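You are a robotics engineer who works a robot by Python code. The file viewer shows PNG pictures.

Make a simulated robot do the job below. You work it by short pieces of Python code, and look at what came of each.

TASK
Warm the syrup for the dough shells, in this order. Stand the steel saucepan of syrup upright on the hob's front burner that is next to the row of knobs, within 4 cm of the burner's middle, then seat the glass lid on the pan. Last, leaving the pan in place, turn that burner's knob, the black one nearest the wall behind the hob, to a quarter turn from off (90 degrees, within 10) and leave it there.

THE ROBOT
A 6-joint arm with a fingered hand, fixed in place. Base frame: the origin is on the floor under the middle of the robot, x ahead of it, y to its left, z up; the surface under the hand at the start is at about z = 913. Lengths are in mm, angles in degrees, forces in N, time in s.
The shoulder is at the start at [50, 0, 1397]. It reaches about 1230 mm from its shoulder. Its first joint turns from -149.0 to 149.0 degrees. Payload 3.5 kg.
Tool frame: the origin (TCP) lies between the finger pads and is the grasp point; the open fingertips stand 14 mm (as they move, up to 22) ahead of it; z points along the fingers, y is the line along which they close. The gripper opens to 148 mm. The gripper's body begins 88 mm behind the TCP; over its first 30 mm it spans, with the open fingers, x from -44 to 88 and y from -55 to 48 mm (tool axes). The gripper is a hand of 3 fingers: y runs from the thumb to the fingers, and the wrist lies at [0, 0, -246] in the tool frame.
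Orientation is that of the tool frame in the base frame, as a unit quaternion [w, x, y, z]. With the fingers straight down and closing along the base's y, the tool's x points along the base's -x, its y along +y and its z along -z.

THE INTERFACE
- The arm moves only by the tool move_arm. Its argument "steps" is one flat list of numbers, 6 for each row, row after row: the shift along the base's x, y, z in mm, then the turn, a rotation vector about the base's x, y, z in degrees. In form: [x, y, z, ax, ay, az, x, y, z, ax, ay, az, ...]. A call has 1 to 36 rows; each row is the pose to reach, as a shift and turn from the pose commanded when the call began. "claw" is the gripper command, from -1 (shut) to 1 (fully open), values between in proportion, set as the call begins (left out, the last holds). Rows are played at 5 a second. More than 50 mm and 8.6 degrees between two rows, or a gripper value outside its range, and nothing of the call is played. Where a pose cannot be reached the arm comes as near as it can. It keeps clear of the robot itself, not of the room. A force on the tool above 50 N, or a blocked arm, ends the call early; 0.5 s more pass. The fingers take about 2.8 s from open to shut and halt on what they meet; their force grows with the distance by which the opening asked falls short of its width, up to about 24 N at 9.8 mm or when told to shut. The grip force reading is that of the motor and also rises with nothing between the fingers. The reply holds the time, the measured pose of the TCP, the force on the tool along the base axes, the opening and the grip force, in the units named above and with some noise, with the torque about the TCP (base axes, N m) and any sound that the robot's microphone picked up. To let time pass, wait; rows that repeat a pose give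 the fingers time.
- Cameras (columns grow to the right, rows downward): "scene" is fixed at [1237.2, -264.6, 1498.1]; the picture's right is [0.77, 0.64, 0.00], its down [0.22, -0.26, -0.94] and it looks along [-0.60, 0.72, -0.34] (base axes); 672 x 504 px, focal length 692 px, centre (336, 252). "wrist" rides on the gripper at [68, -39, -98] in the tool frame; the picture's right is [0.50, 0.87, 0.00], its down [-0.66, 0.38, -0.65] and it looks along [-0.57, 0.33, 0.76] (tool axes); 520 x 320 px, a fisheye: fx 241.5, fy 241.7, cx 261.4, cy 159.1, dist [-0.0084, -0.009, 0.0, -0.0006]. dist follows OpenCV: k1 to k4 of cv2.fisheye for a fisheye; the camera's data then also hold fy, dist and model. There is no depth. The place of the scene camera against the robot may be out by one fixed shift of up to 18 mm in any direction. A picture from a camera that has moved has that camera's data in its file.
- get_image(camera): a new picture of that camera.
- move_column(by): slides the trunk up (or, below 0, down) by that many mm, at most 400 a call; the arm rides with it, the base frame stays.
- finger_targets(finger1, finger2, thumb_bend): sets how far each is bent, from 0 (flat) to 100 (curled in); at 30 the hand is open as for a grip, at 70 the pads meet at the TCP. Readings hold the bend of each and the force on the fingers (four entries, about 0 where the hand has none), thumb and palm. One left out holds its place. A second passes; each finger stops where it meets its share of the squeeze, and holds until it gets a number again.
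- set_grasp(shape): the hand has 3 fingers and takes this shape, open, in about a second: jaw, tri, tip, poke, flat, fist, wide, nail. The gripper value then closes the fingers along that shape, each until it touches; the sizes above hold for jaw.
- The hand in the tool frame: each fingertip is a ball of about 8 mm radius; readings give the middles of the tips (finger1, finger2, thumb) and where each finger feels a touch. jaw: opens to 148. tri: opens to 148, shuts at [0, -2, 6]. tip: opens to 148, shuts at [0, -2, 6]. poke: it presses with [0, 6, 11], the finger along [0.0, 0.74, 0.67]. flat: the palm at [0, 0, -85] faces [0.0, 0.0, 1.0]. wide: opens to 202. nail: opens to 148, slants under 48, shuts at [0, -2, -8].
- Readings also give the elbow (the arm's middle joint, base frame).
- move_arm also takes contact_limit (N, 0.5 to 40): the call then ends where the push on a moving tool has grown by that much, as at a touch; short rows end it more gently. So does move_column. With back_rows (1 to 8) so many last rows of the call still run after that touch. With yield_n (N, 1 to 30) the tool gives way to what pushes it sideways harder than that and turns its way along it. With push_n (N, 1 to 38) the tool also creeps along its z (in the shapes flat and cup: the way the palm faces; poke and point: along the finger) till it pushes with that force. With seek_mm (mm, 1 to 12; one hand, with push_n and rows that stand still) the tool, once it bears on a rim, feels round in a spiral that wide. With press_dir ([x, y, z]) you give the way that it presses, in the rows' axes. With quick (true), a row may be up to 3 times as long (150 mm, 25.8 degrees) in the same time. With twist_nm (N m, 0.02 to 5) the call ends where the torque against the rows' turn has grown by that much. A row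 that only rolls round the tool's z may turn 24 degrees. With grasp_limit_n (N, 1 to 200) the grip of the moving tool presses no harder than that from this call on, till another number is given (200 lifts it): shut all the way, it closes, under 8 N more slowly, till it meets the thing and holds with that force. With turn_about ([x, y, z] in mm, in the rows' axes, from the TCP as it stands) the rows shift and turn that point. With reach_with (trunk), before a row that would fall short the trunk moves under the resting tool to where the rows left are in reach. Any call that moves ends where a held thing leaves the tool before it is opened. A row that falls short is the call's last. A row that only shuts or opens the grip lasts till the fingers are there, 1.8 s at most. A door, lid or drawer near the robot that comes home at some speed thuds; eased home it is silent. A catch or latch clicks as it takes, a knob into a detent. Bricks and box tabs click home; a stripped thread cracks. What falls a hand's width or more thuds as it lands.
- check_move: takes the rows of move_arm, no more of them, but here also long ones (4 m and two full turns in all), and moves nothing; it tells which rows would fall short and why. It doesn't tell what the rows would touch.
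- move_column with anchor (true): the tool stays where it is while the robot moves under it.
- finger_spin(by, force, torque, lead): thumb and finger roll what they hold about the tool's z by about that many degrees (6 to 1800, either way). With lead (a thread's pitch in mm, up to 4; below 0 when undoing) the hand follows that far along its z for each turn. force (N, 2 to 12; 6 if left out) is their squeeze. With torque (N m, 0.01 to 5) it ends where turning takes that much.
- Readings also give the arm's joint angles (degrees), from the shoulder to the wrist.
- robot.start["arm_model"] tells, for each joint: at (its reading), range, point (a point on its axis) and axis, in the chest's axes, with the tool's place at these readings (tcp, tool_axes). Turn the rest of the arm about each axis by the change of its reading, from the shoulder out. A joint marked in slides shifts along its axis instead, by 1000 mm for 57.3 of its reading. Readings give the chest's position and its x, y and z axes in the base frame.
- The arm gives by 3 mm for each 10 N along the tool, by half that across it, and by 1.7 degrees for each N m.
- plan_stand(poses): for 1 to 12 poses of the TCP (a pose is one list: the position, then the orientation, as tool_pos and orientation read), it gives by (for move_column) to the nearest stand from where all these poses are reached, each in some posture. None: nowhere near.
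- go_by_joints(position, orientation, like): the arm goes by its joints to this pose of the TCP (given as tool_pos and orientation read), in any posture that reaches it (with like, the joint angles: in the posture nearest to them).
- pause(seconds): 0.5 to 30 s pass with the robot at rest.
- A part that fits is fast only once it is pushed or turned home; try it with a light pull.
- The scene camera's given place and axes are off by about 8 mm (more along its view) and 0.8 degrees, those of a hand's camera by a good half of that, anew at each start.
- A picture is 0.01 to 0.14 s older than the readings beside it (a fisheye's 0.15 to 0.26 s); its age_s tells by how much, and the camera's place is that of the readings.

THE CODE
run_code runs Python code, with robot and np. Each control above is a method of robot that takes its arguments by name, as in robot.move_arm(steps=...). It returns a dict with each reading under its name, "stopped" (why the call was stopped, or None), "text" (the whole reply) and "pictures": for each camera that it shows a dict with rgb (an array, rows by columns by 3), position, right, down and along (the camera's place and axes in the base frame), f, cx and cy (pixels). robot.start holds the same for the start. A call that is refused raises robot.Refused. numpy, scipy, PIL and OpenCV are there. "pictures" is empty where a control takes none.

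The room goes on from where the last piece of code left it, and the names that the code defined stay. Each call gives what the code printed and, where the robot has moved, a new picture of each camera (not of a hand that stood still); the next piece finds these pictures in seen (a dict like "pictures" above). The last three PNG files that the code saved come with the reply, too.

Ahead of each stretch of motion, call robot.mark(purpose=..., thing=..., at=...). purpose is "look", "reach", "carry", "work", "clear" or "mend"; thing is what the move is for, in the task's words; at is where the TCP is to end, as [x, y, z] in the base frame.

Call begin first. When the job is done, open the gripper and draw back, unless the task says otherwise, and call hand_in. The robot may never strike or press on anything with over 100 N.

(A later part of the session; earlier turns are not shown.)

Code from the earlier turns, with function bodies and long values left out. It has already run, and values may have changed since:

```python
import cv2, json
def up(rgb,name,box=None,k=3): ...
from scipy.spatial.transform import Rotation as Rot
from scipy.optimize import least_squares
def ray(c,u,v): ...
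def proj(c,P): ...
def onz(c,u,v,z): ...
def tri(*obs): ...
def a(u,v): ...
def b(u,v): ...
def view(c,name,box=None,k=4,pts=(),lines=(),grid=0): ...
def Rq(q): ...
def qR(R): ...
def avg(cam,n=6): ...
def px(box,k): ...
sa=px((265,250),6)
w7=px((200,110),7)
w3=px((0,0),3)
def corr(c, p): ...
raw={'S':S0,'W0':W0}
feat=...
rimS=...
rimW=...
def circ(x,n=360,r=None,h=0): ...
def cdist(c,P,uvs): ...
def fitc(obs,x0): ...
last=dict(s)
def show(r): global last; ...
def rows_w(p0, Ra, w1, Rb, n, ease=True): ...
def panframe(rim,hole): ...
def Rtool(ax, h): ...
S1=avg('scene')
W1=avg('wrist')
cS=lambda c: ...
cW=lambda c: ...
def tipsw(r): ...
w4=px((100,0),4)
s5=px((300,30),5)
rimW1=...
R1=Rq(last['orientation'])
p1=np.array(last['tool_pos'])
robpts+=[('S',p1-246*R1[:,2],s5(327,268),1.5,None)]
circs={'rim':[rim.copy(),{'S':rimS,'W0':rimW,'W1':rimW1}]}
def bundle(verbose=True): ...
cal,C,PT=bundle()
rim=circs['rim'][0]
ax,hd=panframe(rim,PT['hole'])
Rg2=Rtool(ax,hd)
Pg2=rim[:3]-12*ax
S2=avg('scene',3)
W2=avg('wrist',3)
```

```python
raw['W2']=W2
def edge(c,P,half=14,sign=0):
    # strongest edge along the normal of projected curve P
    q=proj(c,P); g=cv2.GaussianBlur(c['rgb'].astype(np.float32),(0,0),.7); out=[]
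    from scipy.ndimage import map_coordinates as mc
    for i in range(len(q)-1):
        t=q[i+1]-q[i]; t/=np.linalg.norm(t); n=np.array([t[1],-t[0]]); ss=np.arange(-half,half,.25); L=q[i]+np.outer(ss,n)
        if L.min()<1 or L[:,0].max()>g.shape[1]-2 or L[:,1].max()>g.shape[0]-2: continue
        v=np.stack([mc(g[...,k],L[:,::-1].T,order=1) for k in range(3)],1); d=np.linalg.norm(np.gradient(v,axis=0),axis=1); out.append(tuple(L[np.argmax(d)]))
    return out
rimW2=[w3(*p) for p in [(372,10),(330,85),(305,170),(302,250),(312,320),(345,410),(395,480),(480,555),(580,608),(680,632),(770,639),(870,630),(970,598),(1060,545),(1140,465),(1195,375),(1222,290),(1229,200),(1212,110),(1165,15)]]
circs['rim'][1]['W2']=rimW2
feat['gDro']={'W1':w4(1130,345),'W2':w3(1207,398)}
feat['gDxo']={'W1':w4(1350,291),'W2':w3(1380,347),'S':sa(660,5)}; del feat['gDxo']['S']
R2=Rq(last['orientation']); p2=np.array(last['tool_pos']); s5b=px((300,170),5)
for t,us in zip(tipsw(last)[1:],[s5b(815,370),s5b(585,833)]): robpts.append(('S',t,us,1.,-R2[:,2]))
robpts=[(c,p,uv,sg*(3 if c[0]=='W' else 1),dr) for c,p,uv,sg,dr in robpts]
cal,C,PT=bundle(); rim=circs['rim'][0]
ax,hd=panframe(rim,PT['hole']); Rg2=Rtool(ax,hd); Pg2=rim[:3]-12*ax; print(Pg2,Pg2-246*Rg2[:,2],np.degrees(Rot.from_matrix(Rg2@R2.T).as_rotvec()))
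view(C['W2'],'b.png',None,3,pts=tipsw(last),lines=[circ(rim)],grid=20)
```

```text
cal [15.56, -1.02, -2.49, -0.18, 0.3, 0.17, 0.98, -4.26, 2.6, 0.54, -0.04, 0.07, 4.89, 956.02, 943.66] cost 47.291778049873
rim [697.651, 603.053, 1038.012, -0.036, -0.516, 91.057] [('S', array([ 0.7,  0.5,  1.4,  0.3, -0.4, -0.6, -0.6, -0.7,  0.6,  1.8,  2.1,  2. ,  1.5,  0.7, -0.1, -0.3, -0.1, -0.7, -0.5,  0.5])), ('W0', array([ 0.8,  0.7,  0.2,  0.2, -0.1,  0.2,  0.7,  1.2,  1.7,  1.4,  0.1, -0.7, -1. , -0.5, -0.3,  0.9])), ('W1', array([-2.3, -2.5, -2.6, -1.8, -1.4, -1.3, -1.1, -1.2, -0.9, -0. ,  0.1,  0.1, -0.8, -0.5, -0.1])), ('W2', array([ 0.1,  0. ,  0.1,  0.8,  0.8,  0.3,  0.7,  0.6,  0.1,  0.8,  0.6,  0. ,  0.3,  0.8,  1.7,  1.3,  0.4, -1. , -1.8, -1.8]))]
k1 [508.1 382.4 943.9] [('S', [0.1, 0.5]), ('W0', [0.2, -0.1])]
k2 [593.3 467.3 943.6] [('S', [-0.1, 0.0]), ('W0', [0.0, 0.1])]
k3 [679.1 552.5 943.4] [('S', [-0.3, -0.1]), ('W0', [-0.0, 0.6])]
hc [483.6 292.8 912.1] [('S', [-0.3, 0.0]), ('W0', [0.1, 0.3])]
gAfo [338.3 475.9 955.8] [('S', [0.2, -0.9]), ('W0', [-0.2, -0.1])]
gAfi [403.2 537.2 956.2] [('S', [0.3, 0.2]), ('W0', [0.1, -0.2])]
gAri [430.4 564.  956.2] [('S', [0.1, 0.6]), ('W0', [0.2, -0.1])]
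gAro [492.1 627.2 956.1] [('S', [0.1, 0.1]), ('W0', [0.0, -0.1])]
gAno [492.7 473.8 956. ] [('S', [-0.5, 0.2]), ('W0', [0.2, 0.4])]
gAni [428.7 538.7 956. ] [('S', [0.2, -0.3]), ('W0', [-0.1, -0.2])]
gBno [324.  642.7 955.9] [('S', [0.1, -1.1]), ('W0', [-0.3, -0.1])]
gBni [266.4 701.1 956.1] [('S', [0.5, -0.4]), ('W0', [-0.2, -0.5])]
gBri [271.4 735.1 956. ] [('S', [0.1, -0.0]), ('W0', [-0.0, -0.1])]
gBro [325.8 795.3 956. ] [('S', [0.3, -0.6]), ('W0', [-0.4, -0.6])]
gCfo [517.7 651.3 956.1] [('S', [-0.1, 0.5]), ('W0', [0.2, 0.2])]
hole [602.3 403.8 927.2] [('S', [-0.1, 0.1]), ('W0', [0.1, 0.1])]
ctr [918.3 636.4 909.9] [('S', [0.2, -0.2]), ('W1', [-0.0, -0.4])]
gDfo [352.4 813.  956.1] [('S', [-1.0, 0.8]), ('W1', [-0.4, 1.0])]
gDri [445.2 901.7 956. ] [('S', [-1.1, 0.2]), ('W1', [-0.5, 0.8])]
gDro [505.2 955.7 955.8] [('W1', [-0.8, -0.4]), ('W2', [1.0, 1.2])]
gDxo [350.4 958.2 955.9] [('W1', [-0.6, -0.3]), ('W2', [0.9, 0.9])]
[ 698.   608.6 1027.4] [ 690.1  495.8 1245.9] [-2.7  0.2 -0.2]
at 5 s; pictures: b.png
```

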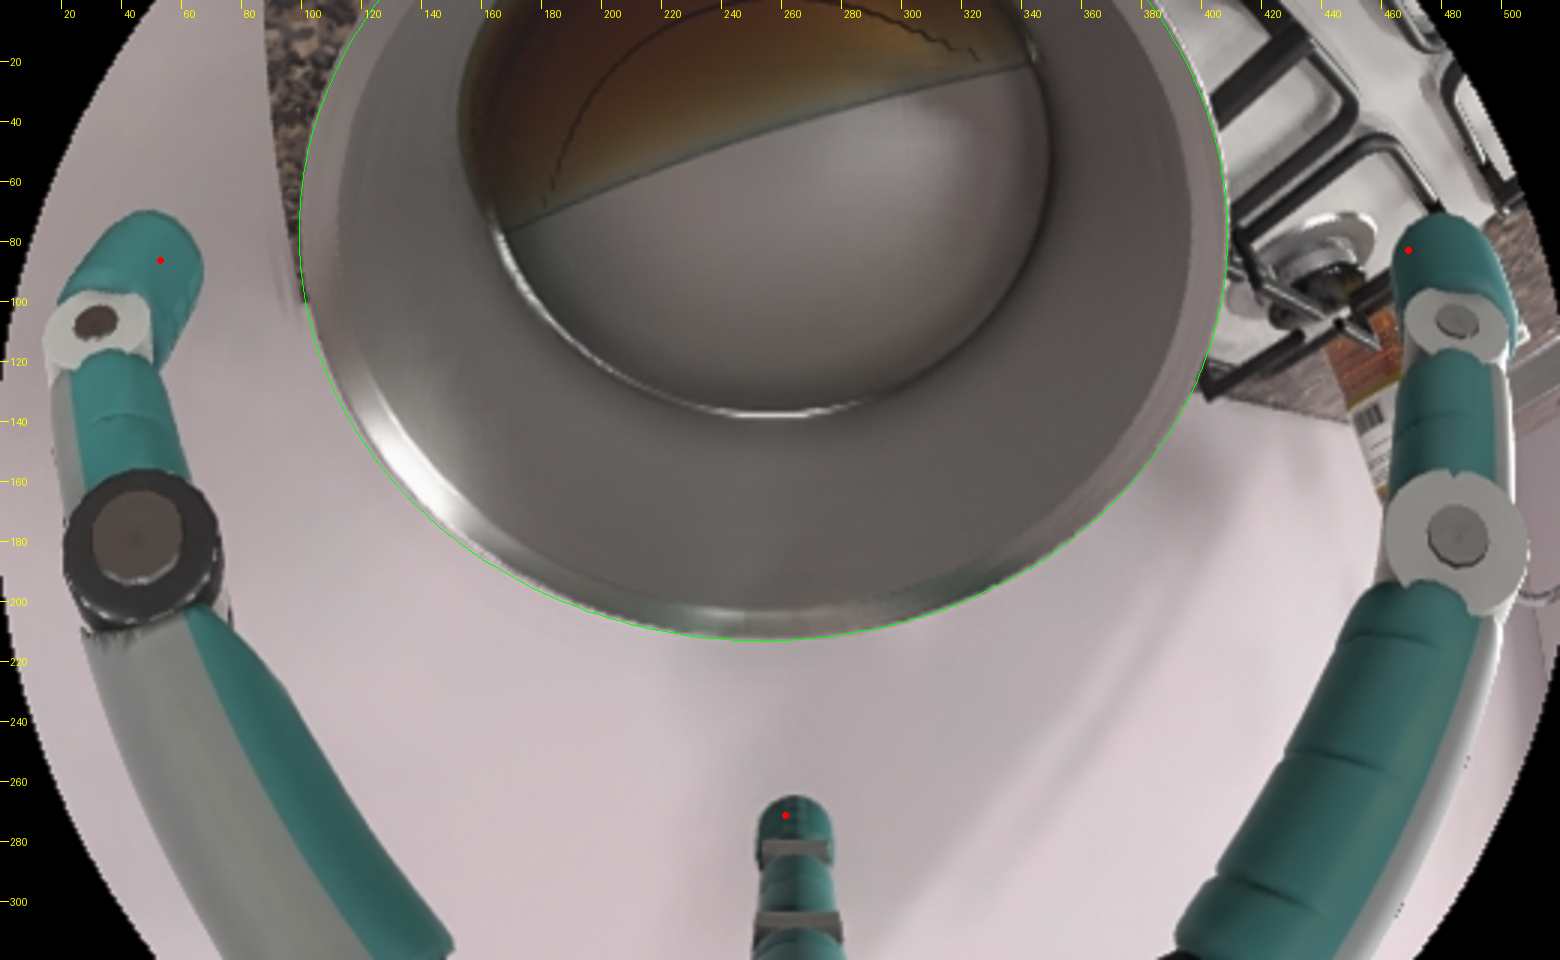

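```python
vw={}
def bundle(verbose=True,nfev=60):
    names=list(feat); cn=list(circs); wn=[k for k in raw if k[0]=='W']; n1=15+6*len(cn); n0=n1+6*len(wn)
    P0=[tri(*[(corr(raw[c],cal[:6] if c[0]=='S' else cal[6:12]),*uv) for c,uv in feat[n].items()])[0] for n in names]
    def un(x): return {k:corr(c,x[:6] if k[0]=='S' else x[6:12]+x[n1+6*wn.index(k):][:6]) for k,c in raw.items()},x[n0:].reshape(-1,3)
    def cd(c,x,uvs):
        # smooth: ray hit on the circle's plane, radial miss turned into px
        a=np.array([x[3],x[4],1.]); a/=np.linalg.norm(a); D=np.array([d for d in uvs])@np.stack([c['right'],c['down'],c['along']])
        H=c['position']+D*(((x[:3]-c['position'])@a)/(D@a))[:,None]; v=H-x[:3]; rr=np.linalg.norm(v,axis=1); v/=rr[:,None]
        Q=x[:3]+v*x[5]; T=np.cross(a,v); N=np.cross(T,Q-c['position']); N/=np.linalg.norm(N,axis=1)[:,None]; N*=np.sign((N*v).sum(1))[:,None]
        return (N*D).sum(1)*c['f']
    def camdirs(c,uvs):
        e=dict(c); e['right'],e['down'],e['along']=np.eye(3); return np.array([ray(e,*uv)[1] for uv in uvs])
    cdirs={(n,c):camdirs(raw[c],u) for n in cn for c,u in circs[n][1].items()}
    def res(x):
        C,P=un(x); r=[x[:3]/[12,12,15],x[3:6]/.6,x[6:9]/3,x[9:12]/.35,[(x[12]-4)/4],x[n1:n0]/np.tile([.6,.6,.6,.15,.15,.15],len(wn))]
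        for n,p in zip(names,P):
            for c,uv in feat[n].items(): r.append((proj(C[c],p)[0]-uv)/.7)
            if n[0]=='g': r.append([(p[2]-x[13])/.7])
            if n[0]=='k': r.append([(p[2]-x[14])/.7])
            if n=='hc': r.append([(p[2]-913)/4])
        for c,p,uv,sg,dr in robpts: r.append((proj(C[c],p+(dr*x[12] if dr is not None else 0))[0]-uv)/sg)
        for i,n in enumerate(cn):
            for c in circs[n][1]: r.append(cd(C[c],x[15+6*i:21+6*i],cdirs[n,c])/1.)
            if len(circs[n])>2: r.append(x[18+6*i:20+6*i]/circs[n][2])
        return np.concatenate(r)
    x0=np.concatenate([cal[:15]]+[circs[n][0] for n in cn]+[vw.get(k,np.zeros(6)) for k in wn]+[np.ravel(P0)])
    o=least_squares(res,x0,loss='soft_l1',x_scale='jac',max_nfev=nfev); C,P=un(o.x)
    sd=np.sqrt(np.diag(np.linalg.inv(o.jac.T@o.jac)))
    print('cal',np.round(o.x[:15],2).tolist(),'cost',o.cost,o.nfev)
    for i,k in enumerate(wn): vw[k]=o.x[n1+6*i:][:6]
    if verbose: print({k:v.round(2).tolist() for k,v in vw.items()})
    for i,n in enumerate(cn):
        circs[n][0]=o.x[15+6*i:21+6*i]; print(n,np.round(circs[n][0],3).tolist(),'sd',np.round(sd[15+6*i:21+6*i],3).tolist(),[(c,cd(C[c],circs[n][0],cdirs[n,c]).round(1)) for c in circs[n][1]] if verbose else '')
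    if verbose:
        for n,p in zip(names,P): print(n,p,[(c,(proj(C[c],p)[0]-uv).round(1).tolist()) for c,uv in feat[n].items()])
    return o.x,C,dict(zip(names,P))
cal,C,PT=bundle(); rim=circs['rim'][0]
ax,hd=panframe(rim,PT['hole']); Rg2=Rtool(ax,hd); Pg2=rim[:3]-12*ax; print(Pg2,Pg2-246*Rg2[:,2],np.degrees(Rot.from_matrix(Rg2@R2.T).as_rotvec()))
print(W1['position'],W2['position'],W1['along']*1000,W2['along']*1000,W1['age_s'],W2['age_s'])
for i in range(3):
    r=robot.get_image(camera='wrist'); print(r['text'][:200],r['pictures']['wrist']['position'])
```

```text
cal [14.89, -2.38, 1.3, -0.18, 0.32, 0.11, 0.29, -5.42, 3.23, 0.02, -0.01, 0.2, 6.54, 958.75, 946.25] cost 26.195872831654782 17
{'W0': [0.04, -0.18, 0.18, 0.07, -0.01, -0.12], 'W1': [0.18, -1.04, 0.48, 0.03, -0.07, 0.2], 'W2': [-0.21, 2.96, -0.72, -0.11, 0.09, 0.01]}
rim [697.387, 601.079, 1040.688, -0.051, -0.55, 89.531] sd [1.433, 1.74, 1.78, 0.009, 0.012, 0.51] [('S', array([-0. ,  0.3, -0.9, -0.2,  0.2,  0.3,  0.2,  0.4, -0.6, -1.1, -0.8, -0.5, -0.2,  0.2,  0.6,  0.4, -0. ,  0.4,  0.4, -0.1])), ('W0', array([-0.4, -0.5, -0.3, -0.4, -0.1, -0.1, -0.3, -0.5, -0.7, -0.5,  0.5,  0.8,  0.8,  0.1, -0.1, -1.2])), ('W1', array([ 0.7,  0.9,  0.9,  0.2, -0. ,  0. ,  0.1,  0.4,  0.4, -0.3, -0.2, -0. ,  0.9,  0.5,  0.2])), ('W2', array([-0.9, -0.3,  0.1, -0.3, -0.1,  0.5,  0. , -0.1,  0.2, -0.6, -0.4,  0.2,  0.1, -0.3, -1.2, -0.9, -0.3,  0.6,  0.8,  0.2]))]
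k1 [508.8 382.5 946.5] [('S', [0.1, 0.4]), ('W0', [0.1, -0.1])]
k2 [593.6 466.9 946.2] [('S', [-0.1, 0.0]), ('W0', [0.0, 0.1])]
k3 [679.2 551.7 946.1] [('S', [-0.2, -0.1]), ('W0', [-0.0, 0.4])]
hc [484.6 293.7 914.3] [('S', [-0.1, 0.1]), ('W0', [0.1, 0.1])]
gAfo [340.8 474.5 958.6] [('S', [0.1, -0.8]), ('W0', [-0.2, -0.1])]
gAfi [405.  535.6 958.9] [('S', [0.1, 0.3]), ('W0', [0.1, -0.1])]
gAri [431.9 562.3 958.9] [('S', [-0.0, 0.6]), ('W0', [0.2, 0.0])]
gAro [493.1 625.5 958.8] [('S', [-0.0, 0.1]), ('W0', [0.0, 0.0])]
gAno [493.6 473.  958.7] [('S', [-0.6, 0.2]), ('W0', [0.2, 0.5])]
gAni [430.2 537.2 958.7] [('S', [0.1, -0.2]), ('W0', [-0.1, -0.1])]
gBno [326.7 639.9 958.6] [('S', [-0.1, -0.8]), ('W0', [-0.2, 0.0])]
gBni [269.7 697.6 958.8] [('S', [0.3, -0.1]), ('W0', [-0.1, -0.3])]
gBri [274.6 731.5 958.8] [('S', [-0.1, 0.2]), ('W0', [0.1, 0.1])]
gBro [328.2 792.  958.8] [('S', [0.2, -0.4]), ('W0', [-0.3, -0.4])]
gCfo [518.7 649.6 958.8] [('S', [-0.1, 0.5]), ('W0', [0.2, 0.2])]
hole [602.6 403.8 929.7] [('S', [-0.1, 0.1]), ('W0', [0.1, 0.1])]
ctr [916.2 637.4 911.4] [('S', [0.1, -0.1]), ('W1', [-0.0, -0.2])]
gDfo [354.6 813.1 958.8] [('S', [-0.1, 0.5]), ('W1', [0.1, 0.3])]
gDri [447.1 901.6 958.7] [('S', [-0.2, -0.1]), ('W1', [-0.2, 0.1])]
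gDro [506.3 960.1 958.7] [('W1', [-0.5, 0.1]), ('W2', [0.5, -0.0])]
gDxo [350.6 963.7 958.7] [('W1', [-0.2, 0.1]), ('W2', [0.2, -0.0])]
[ 697.9  606.9 1030.2] [ 686.9  488.4 1245.5] [-1.2 -0.4 -0.6]
[ 666.   492.4 1232. ] [ 665.5  494.3 1110.5] [ 273.9  897.1 -346.7] [ 275.5  897.5 -344.5] 0.25 0.233
taken [ 665.5  494.3 1110.5]
taken [ 665.5  494.3 1110.5]
taken [ 665.5  494.3 1110.5]
at 5 s; pictures: none, as the robot has not moved
```

```python
r=show(robot.pause(seconds=0.5))
W2b=avg('wrist',3); S2b=avg('scene',3)
view(cW(W2b),'b.png',None,3,lines=[circ(rim)],grid=20)
```

```text
stopped None | time 6.0 | tool_pos [698.9, 604.0, 1064.8] | orientation [0.1, -0.307, 0.916, 0.24] | contact_force [0.2, -0.2, 0.5] | ft_torque [-0.03, -0.02, 0.0] | width 202.2 | grasp_force 0.1 | bend [4.0, 4.0, 0.0] | finger forces [0.0, 0.0, 0.0, 0.0, 0.0, 0.1] | fingertips [[96.1, 54.7, -11.9], [-95.7, 55.4, -12.3], [0.4, -109.2, -14.1]] | joint angles [-36.9, 0.0, 11.0, 9.6, 23.7, -70.7, -94.2] | chest position [-0.1, 0.2, 1276.0] | 
['mean force: [-0.07, -0.08, 0.33]']
at 6 s; pictures: scene, wrist, b.png
```

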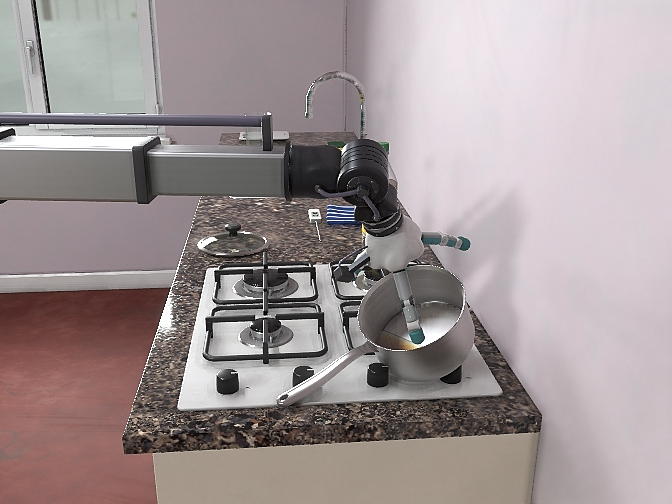

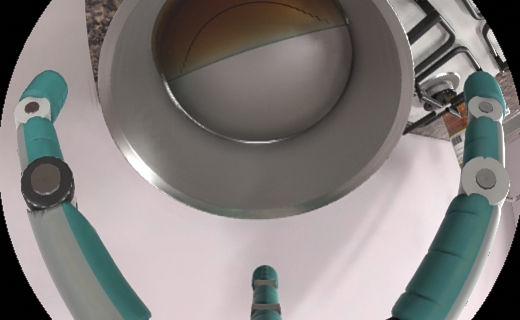

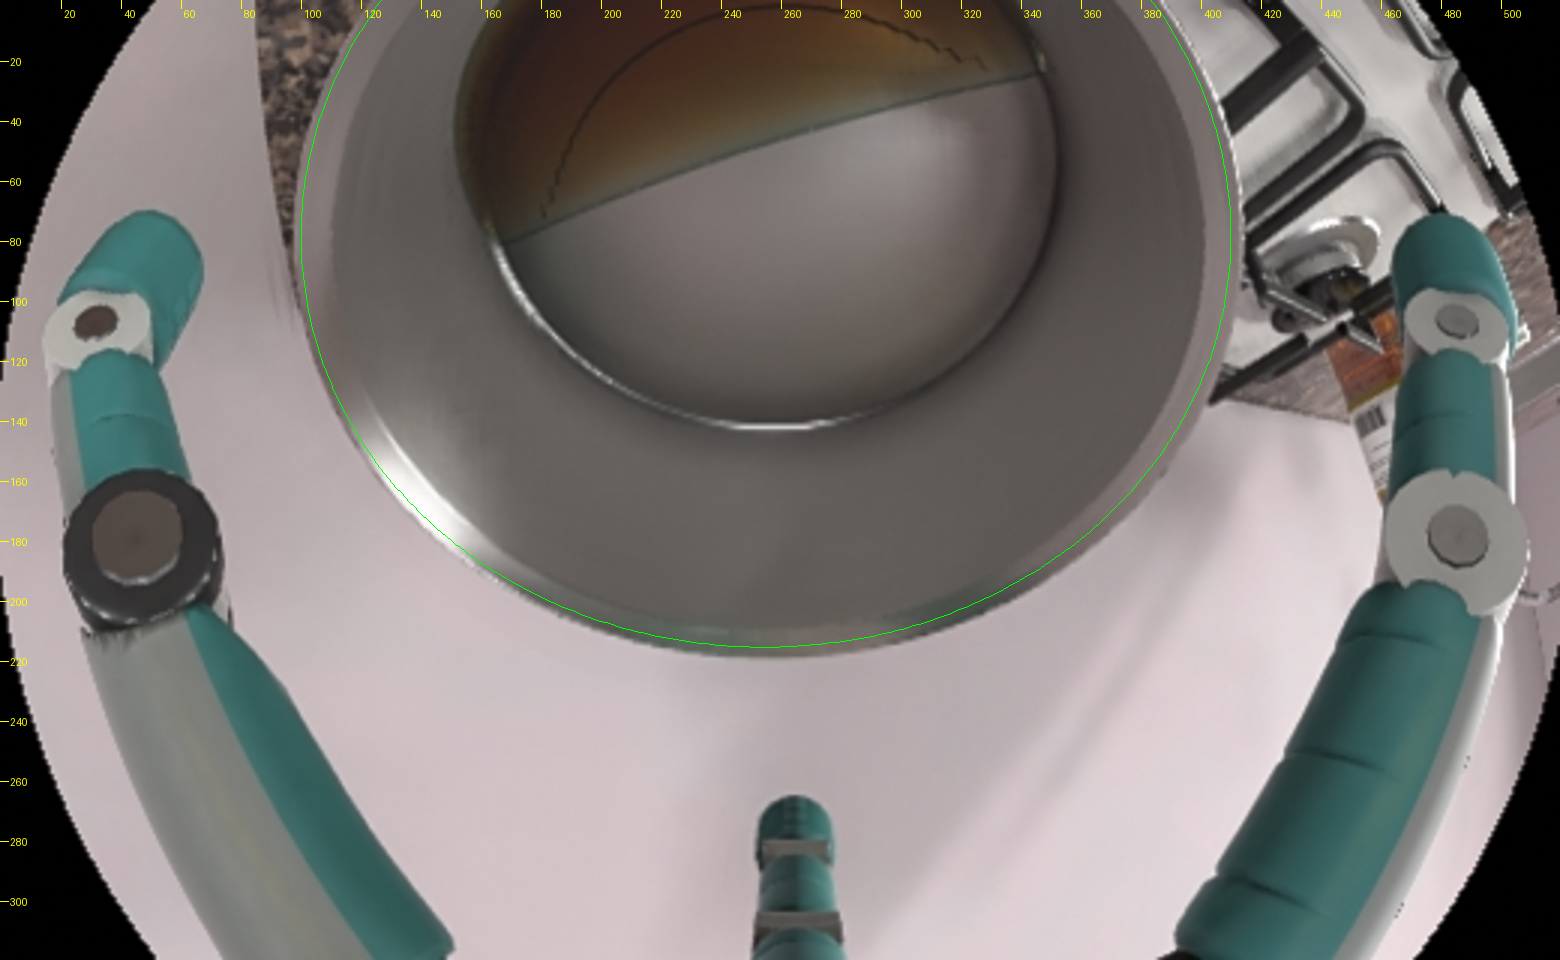

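```python
raw['W2']=W2b; vw['W2']=np.zeros(6)
rimW2=[w3(*p) for p in [(362,10),(320,90),(297,175),(294,255),(303,325),(338,420),(390,492),(475,570),(575,625),(680,651),(770,658),(875,650),(978,616),(1070,562),(1150,484),(1208,390),(1238,295),(1244,200),(1226,110),(1178,15)]]
circs['rim'][1]['W2']=rimW2
feat['gDro']['W2']=w3(1212,403); feat['gDxo']['W2']=w3(1383,350)
cal,C,PT=bundle(); rim=circs['rim'][0]
ax,hd=panframe(rim,PT['hole']); Rg2=Rtool(ax,hd); Pg2=rim[:3]-12*ax; print(Pg2,Pg2-246*Rg2[:,2],np.degrees(Rot.from_matrix(Rg2@R2.T).as_rotvec()))
pn=np.array([698.5,604.2,1063.5])
for dz in (28,30,32,34): print(dz,R2.T@(rim[:3]-(pn-[0,0,dz])))
```

```text
cal [12.0, -2.59, 2.8, -0.17, 0.46, 0.11, -1.8, -5.42, 4.58, 0.01, -0.03, 0.34, 7.17, 961.17, 948.36] cost 18.02211697659888 20
{'W0': [0.01, 0.14, 0.0, -0.09, -0.01, -0.06], 'W1': [0.07, -0.44, -0.09, 0.09, -0.04, 0.14], 'W2': [-0.15, 0.12, 0.19, 0.0, 0.04, -0.01]}
rim [698.573, 598.042, 1042.709, -0.052, -0.57, 88.833] sd [1.409, 1.663, 1.795, 0.008, 0.011, 0.442] [('S', array([ 0. ,  0.3, -1. , -0.4, -0.1, -0.1, -0.1,  0.2, -0.5, -0.8, -0.3, -0.1,  0.1,  0.3,  0.4,  0.1, -0.4,  0.1,  0.2, -0.1])), ('W0', array([-0.1, -0.3, -0.3, -0.4, -0. , -0. , -0.1, -0.2, -0.4, -0.3,  0.4,  0.5,  0.5, -0.2, -0.4, -1.3])), ('W1', array([-0.1,  0.2,  0.4, -0.1, -0.2,  0. ,  0.1,  0.6,  0.6, -0.1, -0.1, -0. ,  0.6,  0.1, -0.5])), ('W2', array([ 0. ,  0.1,  0. , -0.4, -0.1,  0.3, -0.4,  0. ,  0.7, -0.1, -0.1,  0.8,  0.2, -0.2, -0.9, -0.9, -0.2,  0.7,  0.9,  0.2]))]
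k1 [510.3 381.5 948.6] [('S', [0.1, 0.3]), ('W0', [0.1, -0.1])]
k2 [595.  465.2 948.3] [('S', [-0.2, 0.0]), ('W0', [0.0, 0.2])]
k3 [680.5 549.5 948.2] [('S', [-0.2, 0.0]), ('W0', [0.0, 0.4])]
hc [485.9 293.4 916.1] [('S', [0.1, 0.1]), ('W0', [-0.0, -0.1])]
gAfo [344. 473. 961.] [('S', [0.2, -0.9]), ('W0', [-0.2, -0.1])]
gAfi [407.8 533.6 961.3] [('S', [0.1, 0.3]), ('W0', [0.1, -0.0])]
gAri [434.6 560.1 961.3] [('S', [-0.1, 0.6]), ('W0', [0.2, 0.1])]
gAro [495.6 623.  961.2] [('S', [-0.1, 0.1]), ('W0', [0.1, 0.1])]
gAno [495.5 471.3 961. ] [('S', [-0.7, 0.1]), ('W0', [0.1, 0.6])]
gAni [432.8 535.2 961.1] [('S', [0.0, -0.2]), ('W0', [-0.1, -0.0])]
gBno [330.4 637.4 961. ] [('S', [-0.1, -0.8]), ('W0', [-0.2, 0.0])]
gBni [273.9 695.  961.3] [('S', [0.4, -0.1]), ('W0', [-0.1, -0.3])]
gBri [278.8 728.8 961.2] [('S', [-0.1, 0.3]), ('W0', [0.2, 0.1])]
gBro [332.2 789.  961.2] [('S', [0.3, -0.4]), ('W0', [-0.2, -0.4])]
gCfo [521.1 647.  961.2] [('S', [-0.2, 0.5]), ('W0', [0.2, 0.3])]
hole [603.7 402.6 931.7] [('S', [-0.1, 0.1]), ('W0', [0.1, 0.1])]
ctr [916.2 636.2 912.9] [('S', [0.2, -0.2]), ('W1', [-0.0, -0.3])]
gDfo [358.6 810.4 961.2] [('S', [0.1, 0.5]), ('W1', [0.3, 0.2])]
gDri [450.7 898.1 961.2] [('S', [-0.1, 0.0]), ('W1', [-0.1, 0.1])]
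gDro [508.8 956.6 961.2] [('W1', [-0.1, 0.2]), ('W2', [0.1, -0.3])]
gDxo [355.2 959.6 961.1] [('W1', [-0.2, -0.0]), ('W2', [0.2, 0.1])]
[ 699.1  604.  1032.3] [ 688.   482.3 1245.8] [-0.3 -0.3 -0.7]
28 [ 0.7 -1.6 -9.3]
30 [  0.1  -0.8 -11. ]
32 [ -0.6  -0.1 -12.8]
34 [ -1.2   0.7 -14.5]
at 6 s; pictures: none, as the robot has not moved
```

```python
r=show(robot.move_column(by=-34,contact_limit=4))
if not r['stopped']:
    r=show(robot.move_arm(steps=[0]*6*4,claw=-1))
    print(r['text'])
```

```text
stopped None | time 8.7 | tool_pos [698.0, 605.3, 1028.9] | orientation [0.1, -0.307, 0.916, 0.24] | contact_force [-0.4, 0.0, 0.1] | ft_torque [0.01, -0.02, 0.01] | width 202.2 | grasp_force 0.1 | bend [4.0, 4.0, 0.0] | finger forces [0.0, 0.0, 0.0, 0.1, 0.0, 0.0] | fingertips [[96.1, 54.7, -11.9], [-95.7, 55.4, -12.3], [0.4, -109.2, -14.1]] | joint angles [-37.0, 0.0, 11.0, 9.6, 23.6, -70.7, -94.1] | chest position [0.6, 0.8, 1241.8] | 
[]
stopped None | time 10.7 | tool_pos [697.6, 603.1, 1029.7] | orientation [0.102, -0.309, 0.914, 0.24] | contact_force [-0.7, -1.5, 4.7] | ft_torque [0.08, -0.08, 0.09] | width 176.1 | grasp_force 24.0 | bend [22.0, 18.0, 14.0] | finger forces [23.1, 24.9, 0.1, 0.0, 24.9, 0.1] | fingertips [[78.9, 46.8, -1.1], [-82.9, 48.4, -2.9], [-0.1, -93.8, -1.5]] | joint angles [-36.9, 0.0, 11.0, 9.6, 23.7, -70.7, -94.4] | chest position [0.1, 0.3, 1242.0] | 
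['mean force: [-0.17, -0.54, 1.67]', 'touch: [[73.7, 42.8, -10.2], [-77.6, 44.8, -9.7], [-0.4, -87.5, -11.2]]', "joints allow a turn about the tool's z of: [260.0, -70.0]"]
time: 10.7
tool_pos: [697.6, 603.1, 1029.7]
orientation: [0.102, -0.309, 0.914, 0.24]
contact_force: [-0.7, -1.5, 4.7]
mean force: [-0.17, -0.54, 1.67]
ft_torque: [0.08, -0.08, 0.09]
width: 176.1
grasp_force: 24.0
shape: wide
bend: [22.0, 18.0, 14.0]
finger forces: [23.1, 24.9, 0.1, 0.0, 24.9, 0.1]
fingertips: [[78.9, 46.8, -1.1], [-82.9, 48.4, -2.9], [-0.1, -93.8, -1.5]]
touch: [[73.7, 42.8, -10.2], [-77.6, 44.8, -9.7], [-0.4, -87.5, -11.2]]
joint angles: [-36.9, 0.0, 11.0, 9.6, 23.7, -70.7, -94.4]
elbow: [609.3, 420.0, 1244.4]
joints allow a turn about the tool's z of: [260.0, -70.0]
trunk travel left (down, up): [-758.0, 212.0]
chest position: [0.1, 0.3, 1242.0]
chest axes: [[1.0, -0.0001, 0.0003], [0.0001, 1.0, 0.0003], [-0.0003, -0.0003, 1.0]]
at 11 s; pictures: scene, wrist
```

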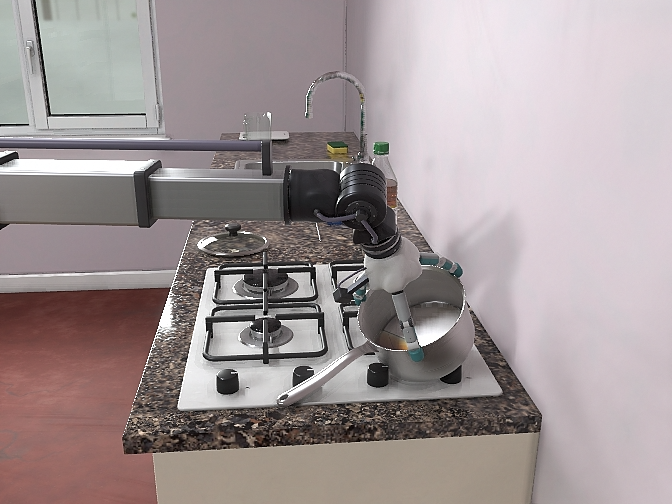

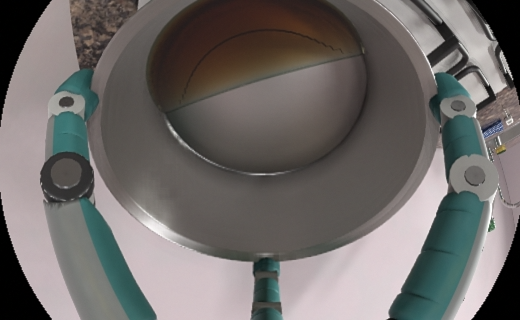

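```python
Wg0=avg('wrist',2)
bA=(PT['gAfo']+PT['gAro']+PT['gAfi']+PT['gAri'])/4; print(bA)
robot.mark(purpose='carry',thing='steel saucepan of syrup',at=[float(bA[0]),float(bA[1]),1040.])
r=show(robot.move_column(by=20))
```

```text
[420.5 547.4 961.2]
stopped None | time 11.6 | tool_pos [697.9, 604.5, 1049.1] | orientation [0.099, -0.308, 0.915, 0.24] | contact_force [-0.2, -0.3, -0.6] | ft_torque [0.02, 0.02, 0.03] | width 78.2 | grasp_force 0.1 | bend [59.0, 58.0, 38.0] | finger forces [0.1, 0.0, 0.1, 0.0, 0.1, 0.0] | fingertips [[24.6, 13.6, 7.6], [-25.7, 13.3, 6.9], [-0.8, -46.4, 9.0]] | joint angles [-36.9, 0.0, 11.0, 9.6, 23.6, -70.8, -94.2] | chest position [0.0, 0.6, 1263.5] | 
[]
at 12 s; pictures: scene, wrist
```

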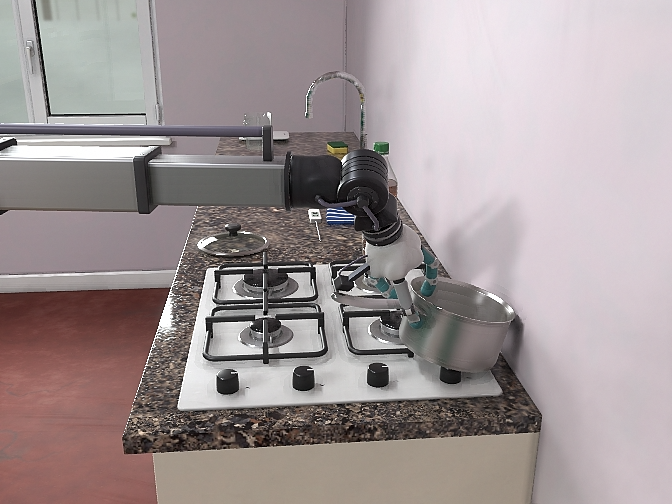

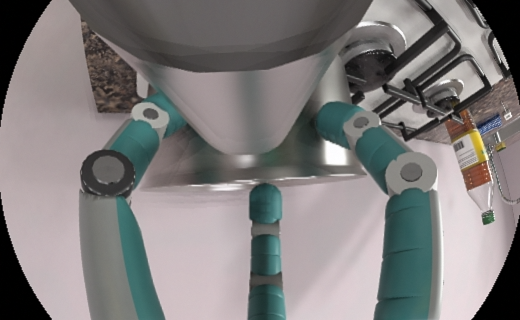

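```python
print(r['text'])
Sx=seen['scene'];Wx=seen['wrist']
r2=robot.get_image(camera='scene'); print(r2['text'])
S3=avg('scene',3);W3=avg('wrist',3)
view(cS(S3),'a.png',(310,220,540,410),6,grid=10)
view(cW(W3),'b.png',None,3,grid=20)
```

```text
time: 11.6
tool_pos: [697.9, 604.5, 1049.1]
orientation: [0.099, -0.308, 0.915, 0.24]
contact_force: [-0.2, -0.3, -0.6]
ft_torque: [0.02, 0.02, 0.03]
width: 78.2
grasp_force: 0.1
shape: wide
bend: [59.0, 58.0, 38.0]
finger forces: [0.1, 0.0, 0.1, 0.0, 0.1, 0.0]
fingertips: [[24.6, 13.6, 7.6], [-25.7, 13.3, 6.9], [-0.8, -46.4, 9.0]]
joint angles: [-36.9, 0.0, 11.0, 9.6, 23.6, -70.8, -94.2]
elbow: [608.4, 424.1, 1263.4]
trunk travel left (down, up): [-778.0, 192.0]
chest position: [0.0, 0.6, 1263.5]
chest axes: [[1.0, 0.0002, -0.0001], [-0.0002, 1.0, -0.0003], [0.0001, 0.0003, 1.0]]
taken
at 15 s; pictures: a.png, b.png
```

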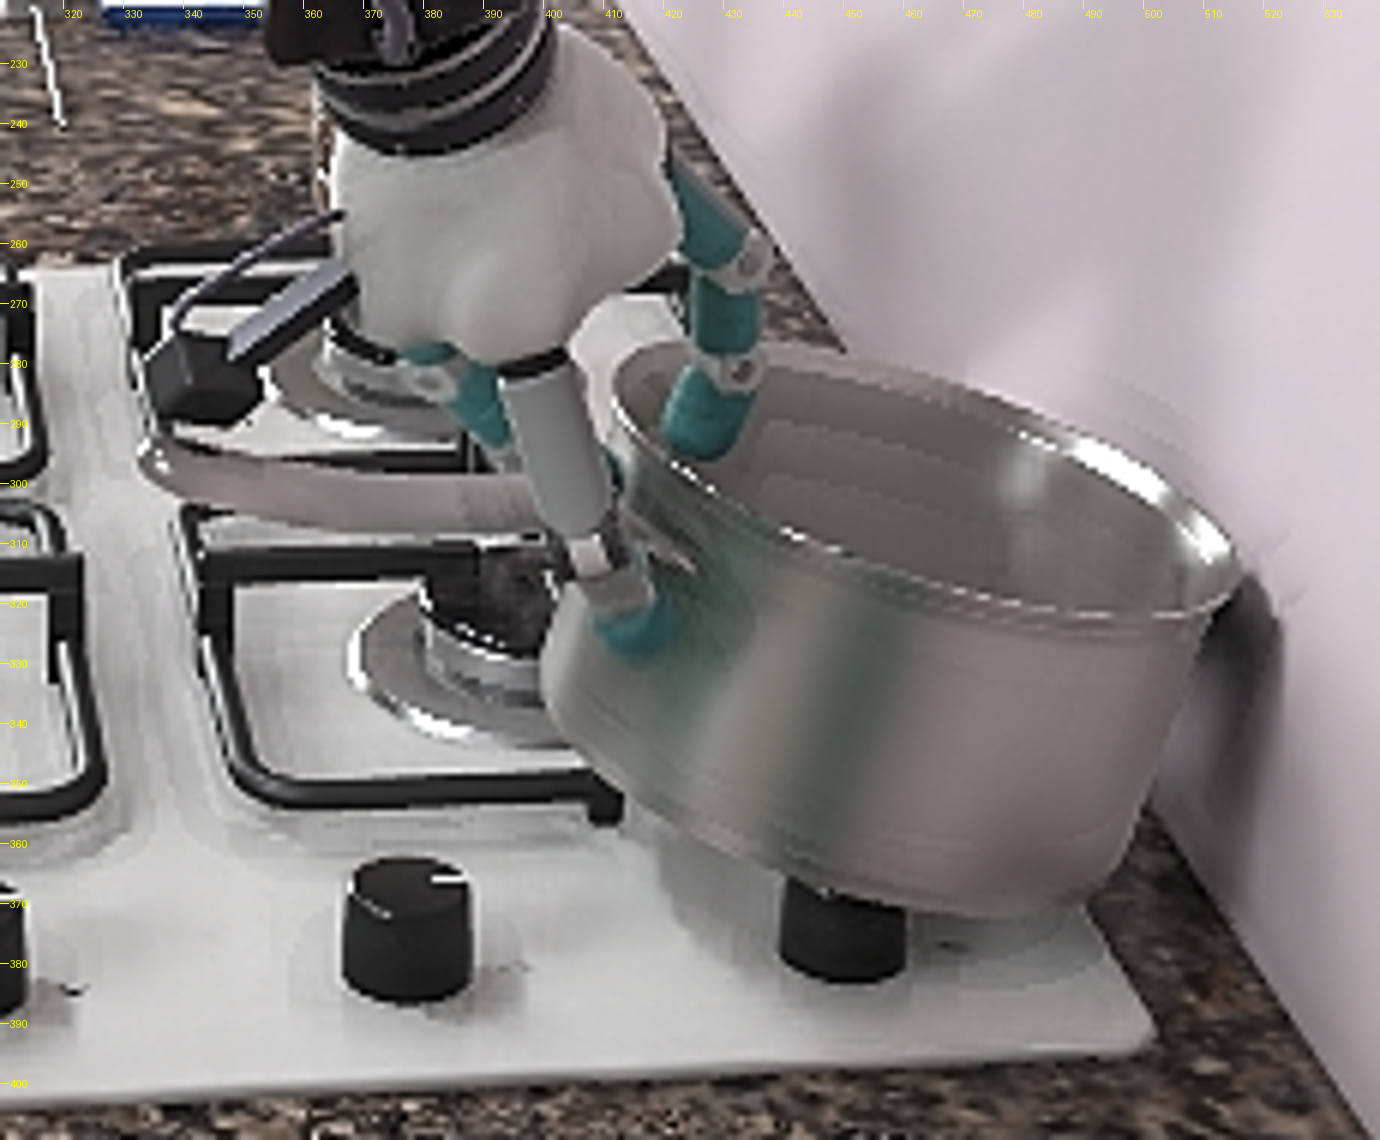

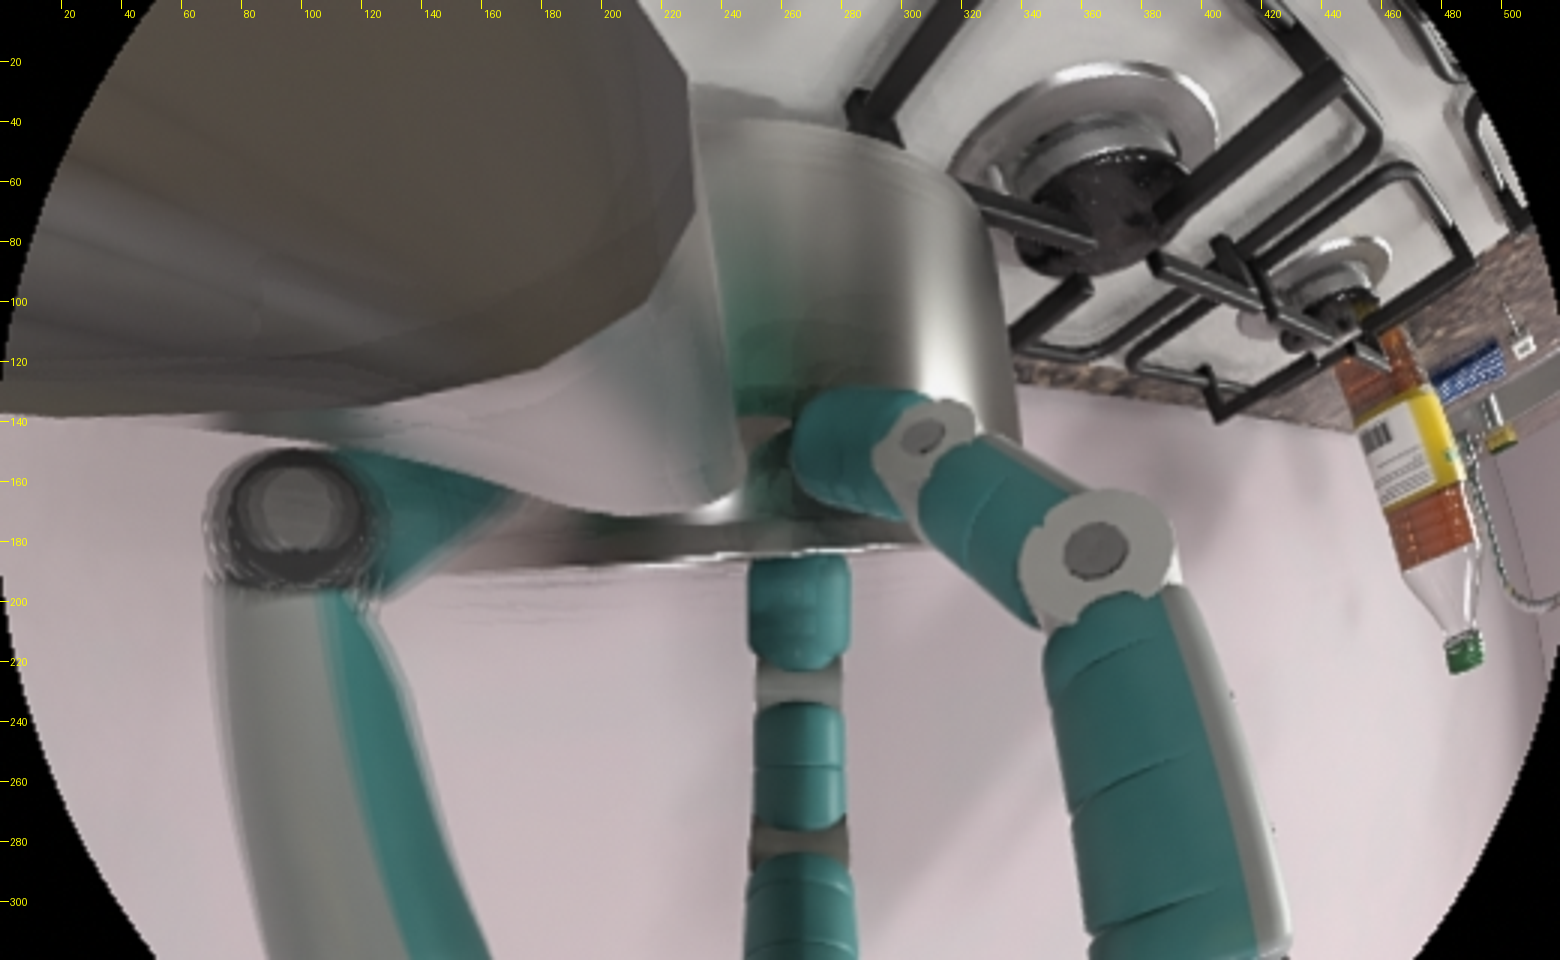

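```python
r=show(robot.pause(seconds=0.5))
S3=avg('scene',2);W3=avg('wrist',2)
view(cS(S3),'a.png',(310,220,540,410),6,pts=tipsw(last),grid=10)
view(cW(W3),'b.png',None,3,pts=tipsw(last),grid=20)
```

```text
stopped None | time 15.8 | tool_pos [697.3, 605.0, 1051.5] | orientation [0.096, -0.305, 0.915, 0.244] | contact_force [-2.6, -0.6, 0.1] | ft_torque [0.21, 0.36, 0.03] | width 30.9 | grasp_force 24.4 | bend [74.0, 64.0, 58.0] | finger forces [19.4, 18.3, 0.1, 0.1, 20.7, 0.1] | fingertips [[1.1, 0.1, 2.3], [-18.0, 10.5, 4.0], [0.3, -27.1, 4.2]] | joint angles [-36.9, 0.0, 11.0, 9.6, 24.3, -71.0, -94.2] | chest position [0.0, 0.6, 1263.4] | 
['mean force: [-1.23, -0.87, -0.01]', 'touch: [[0.8, -4.9, 11.4], [-13.2, 7.8, 4.1], [-2.6, -27.8, -4.2]]']
at 16 s; pictures: scene, wrist, a.png, b.png
```

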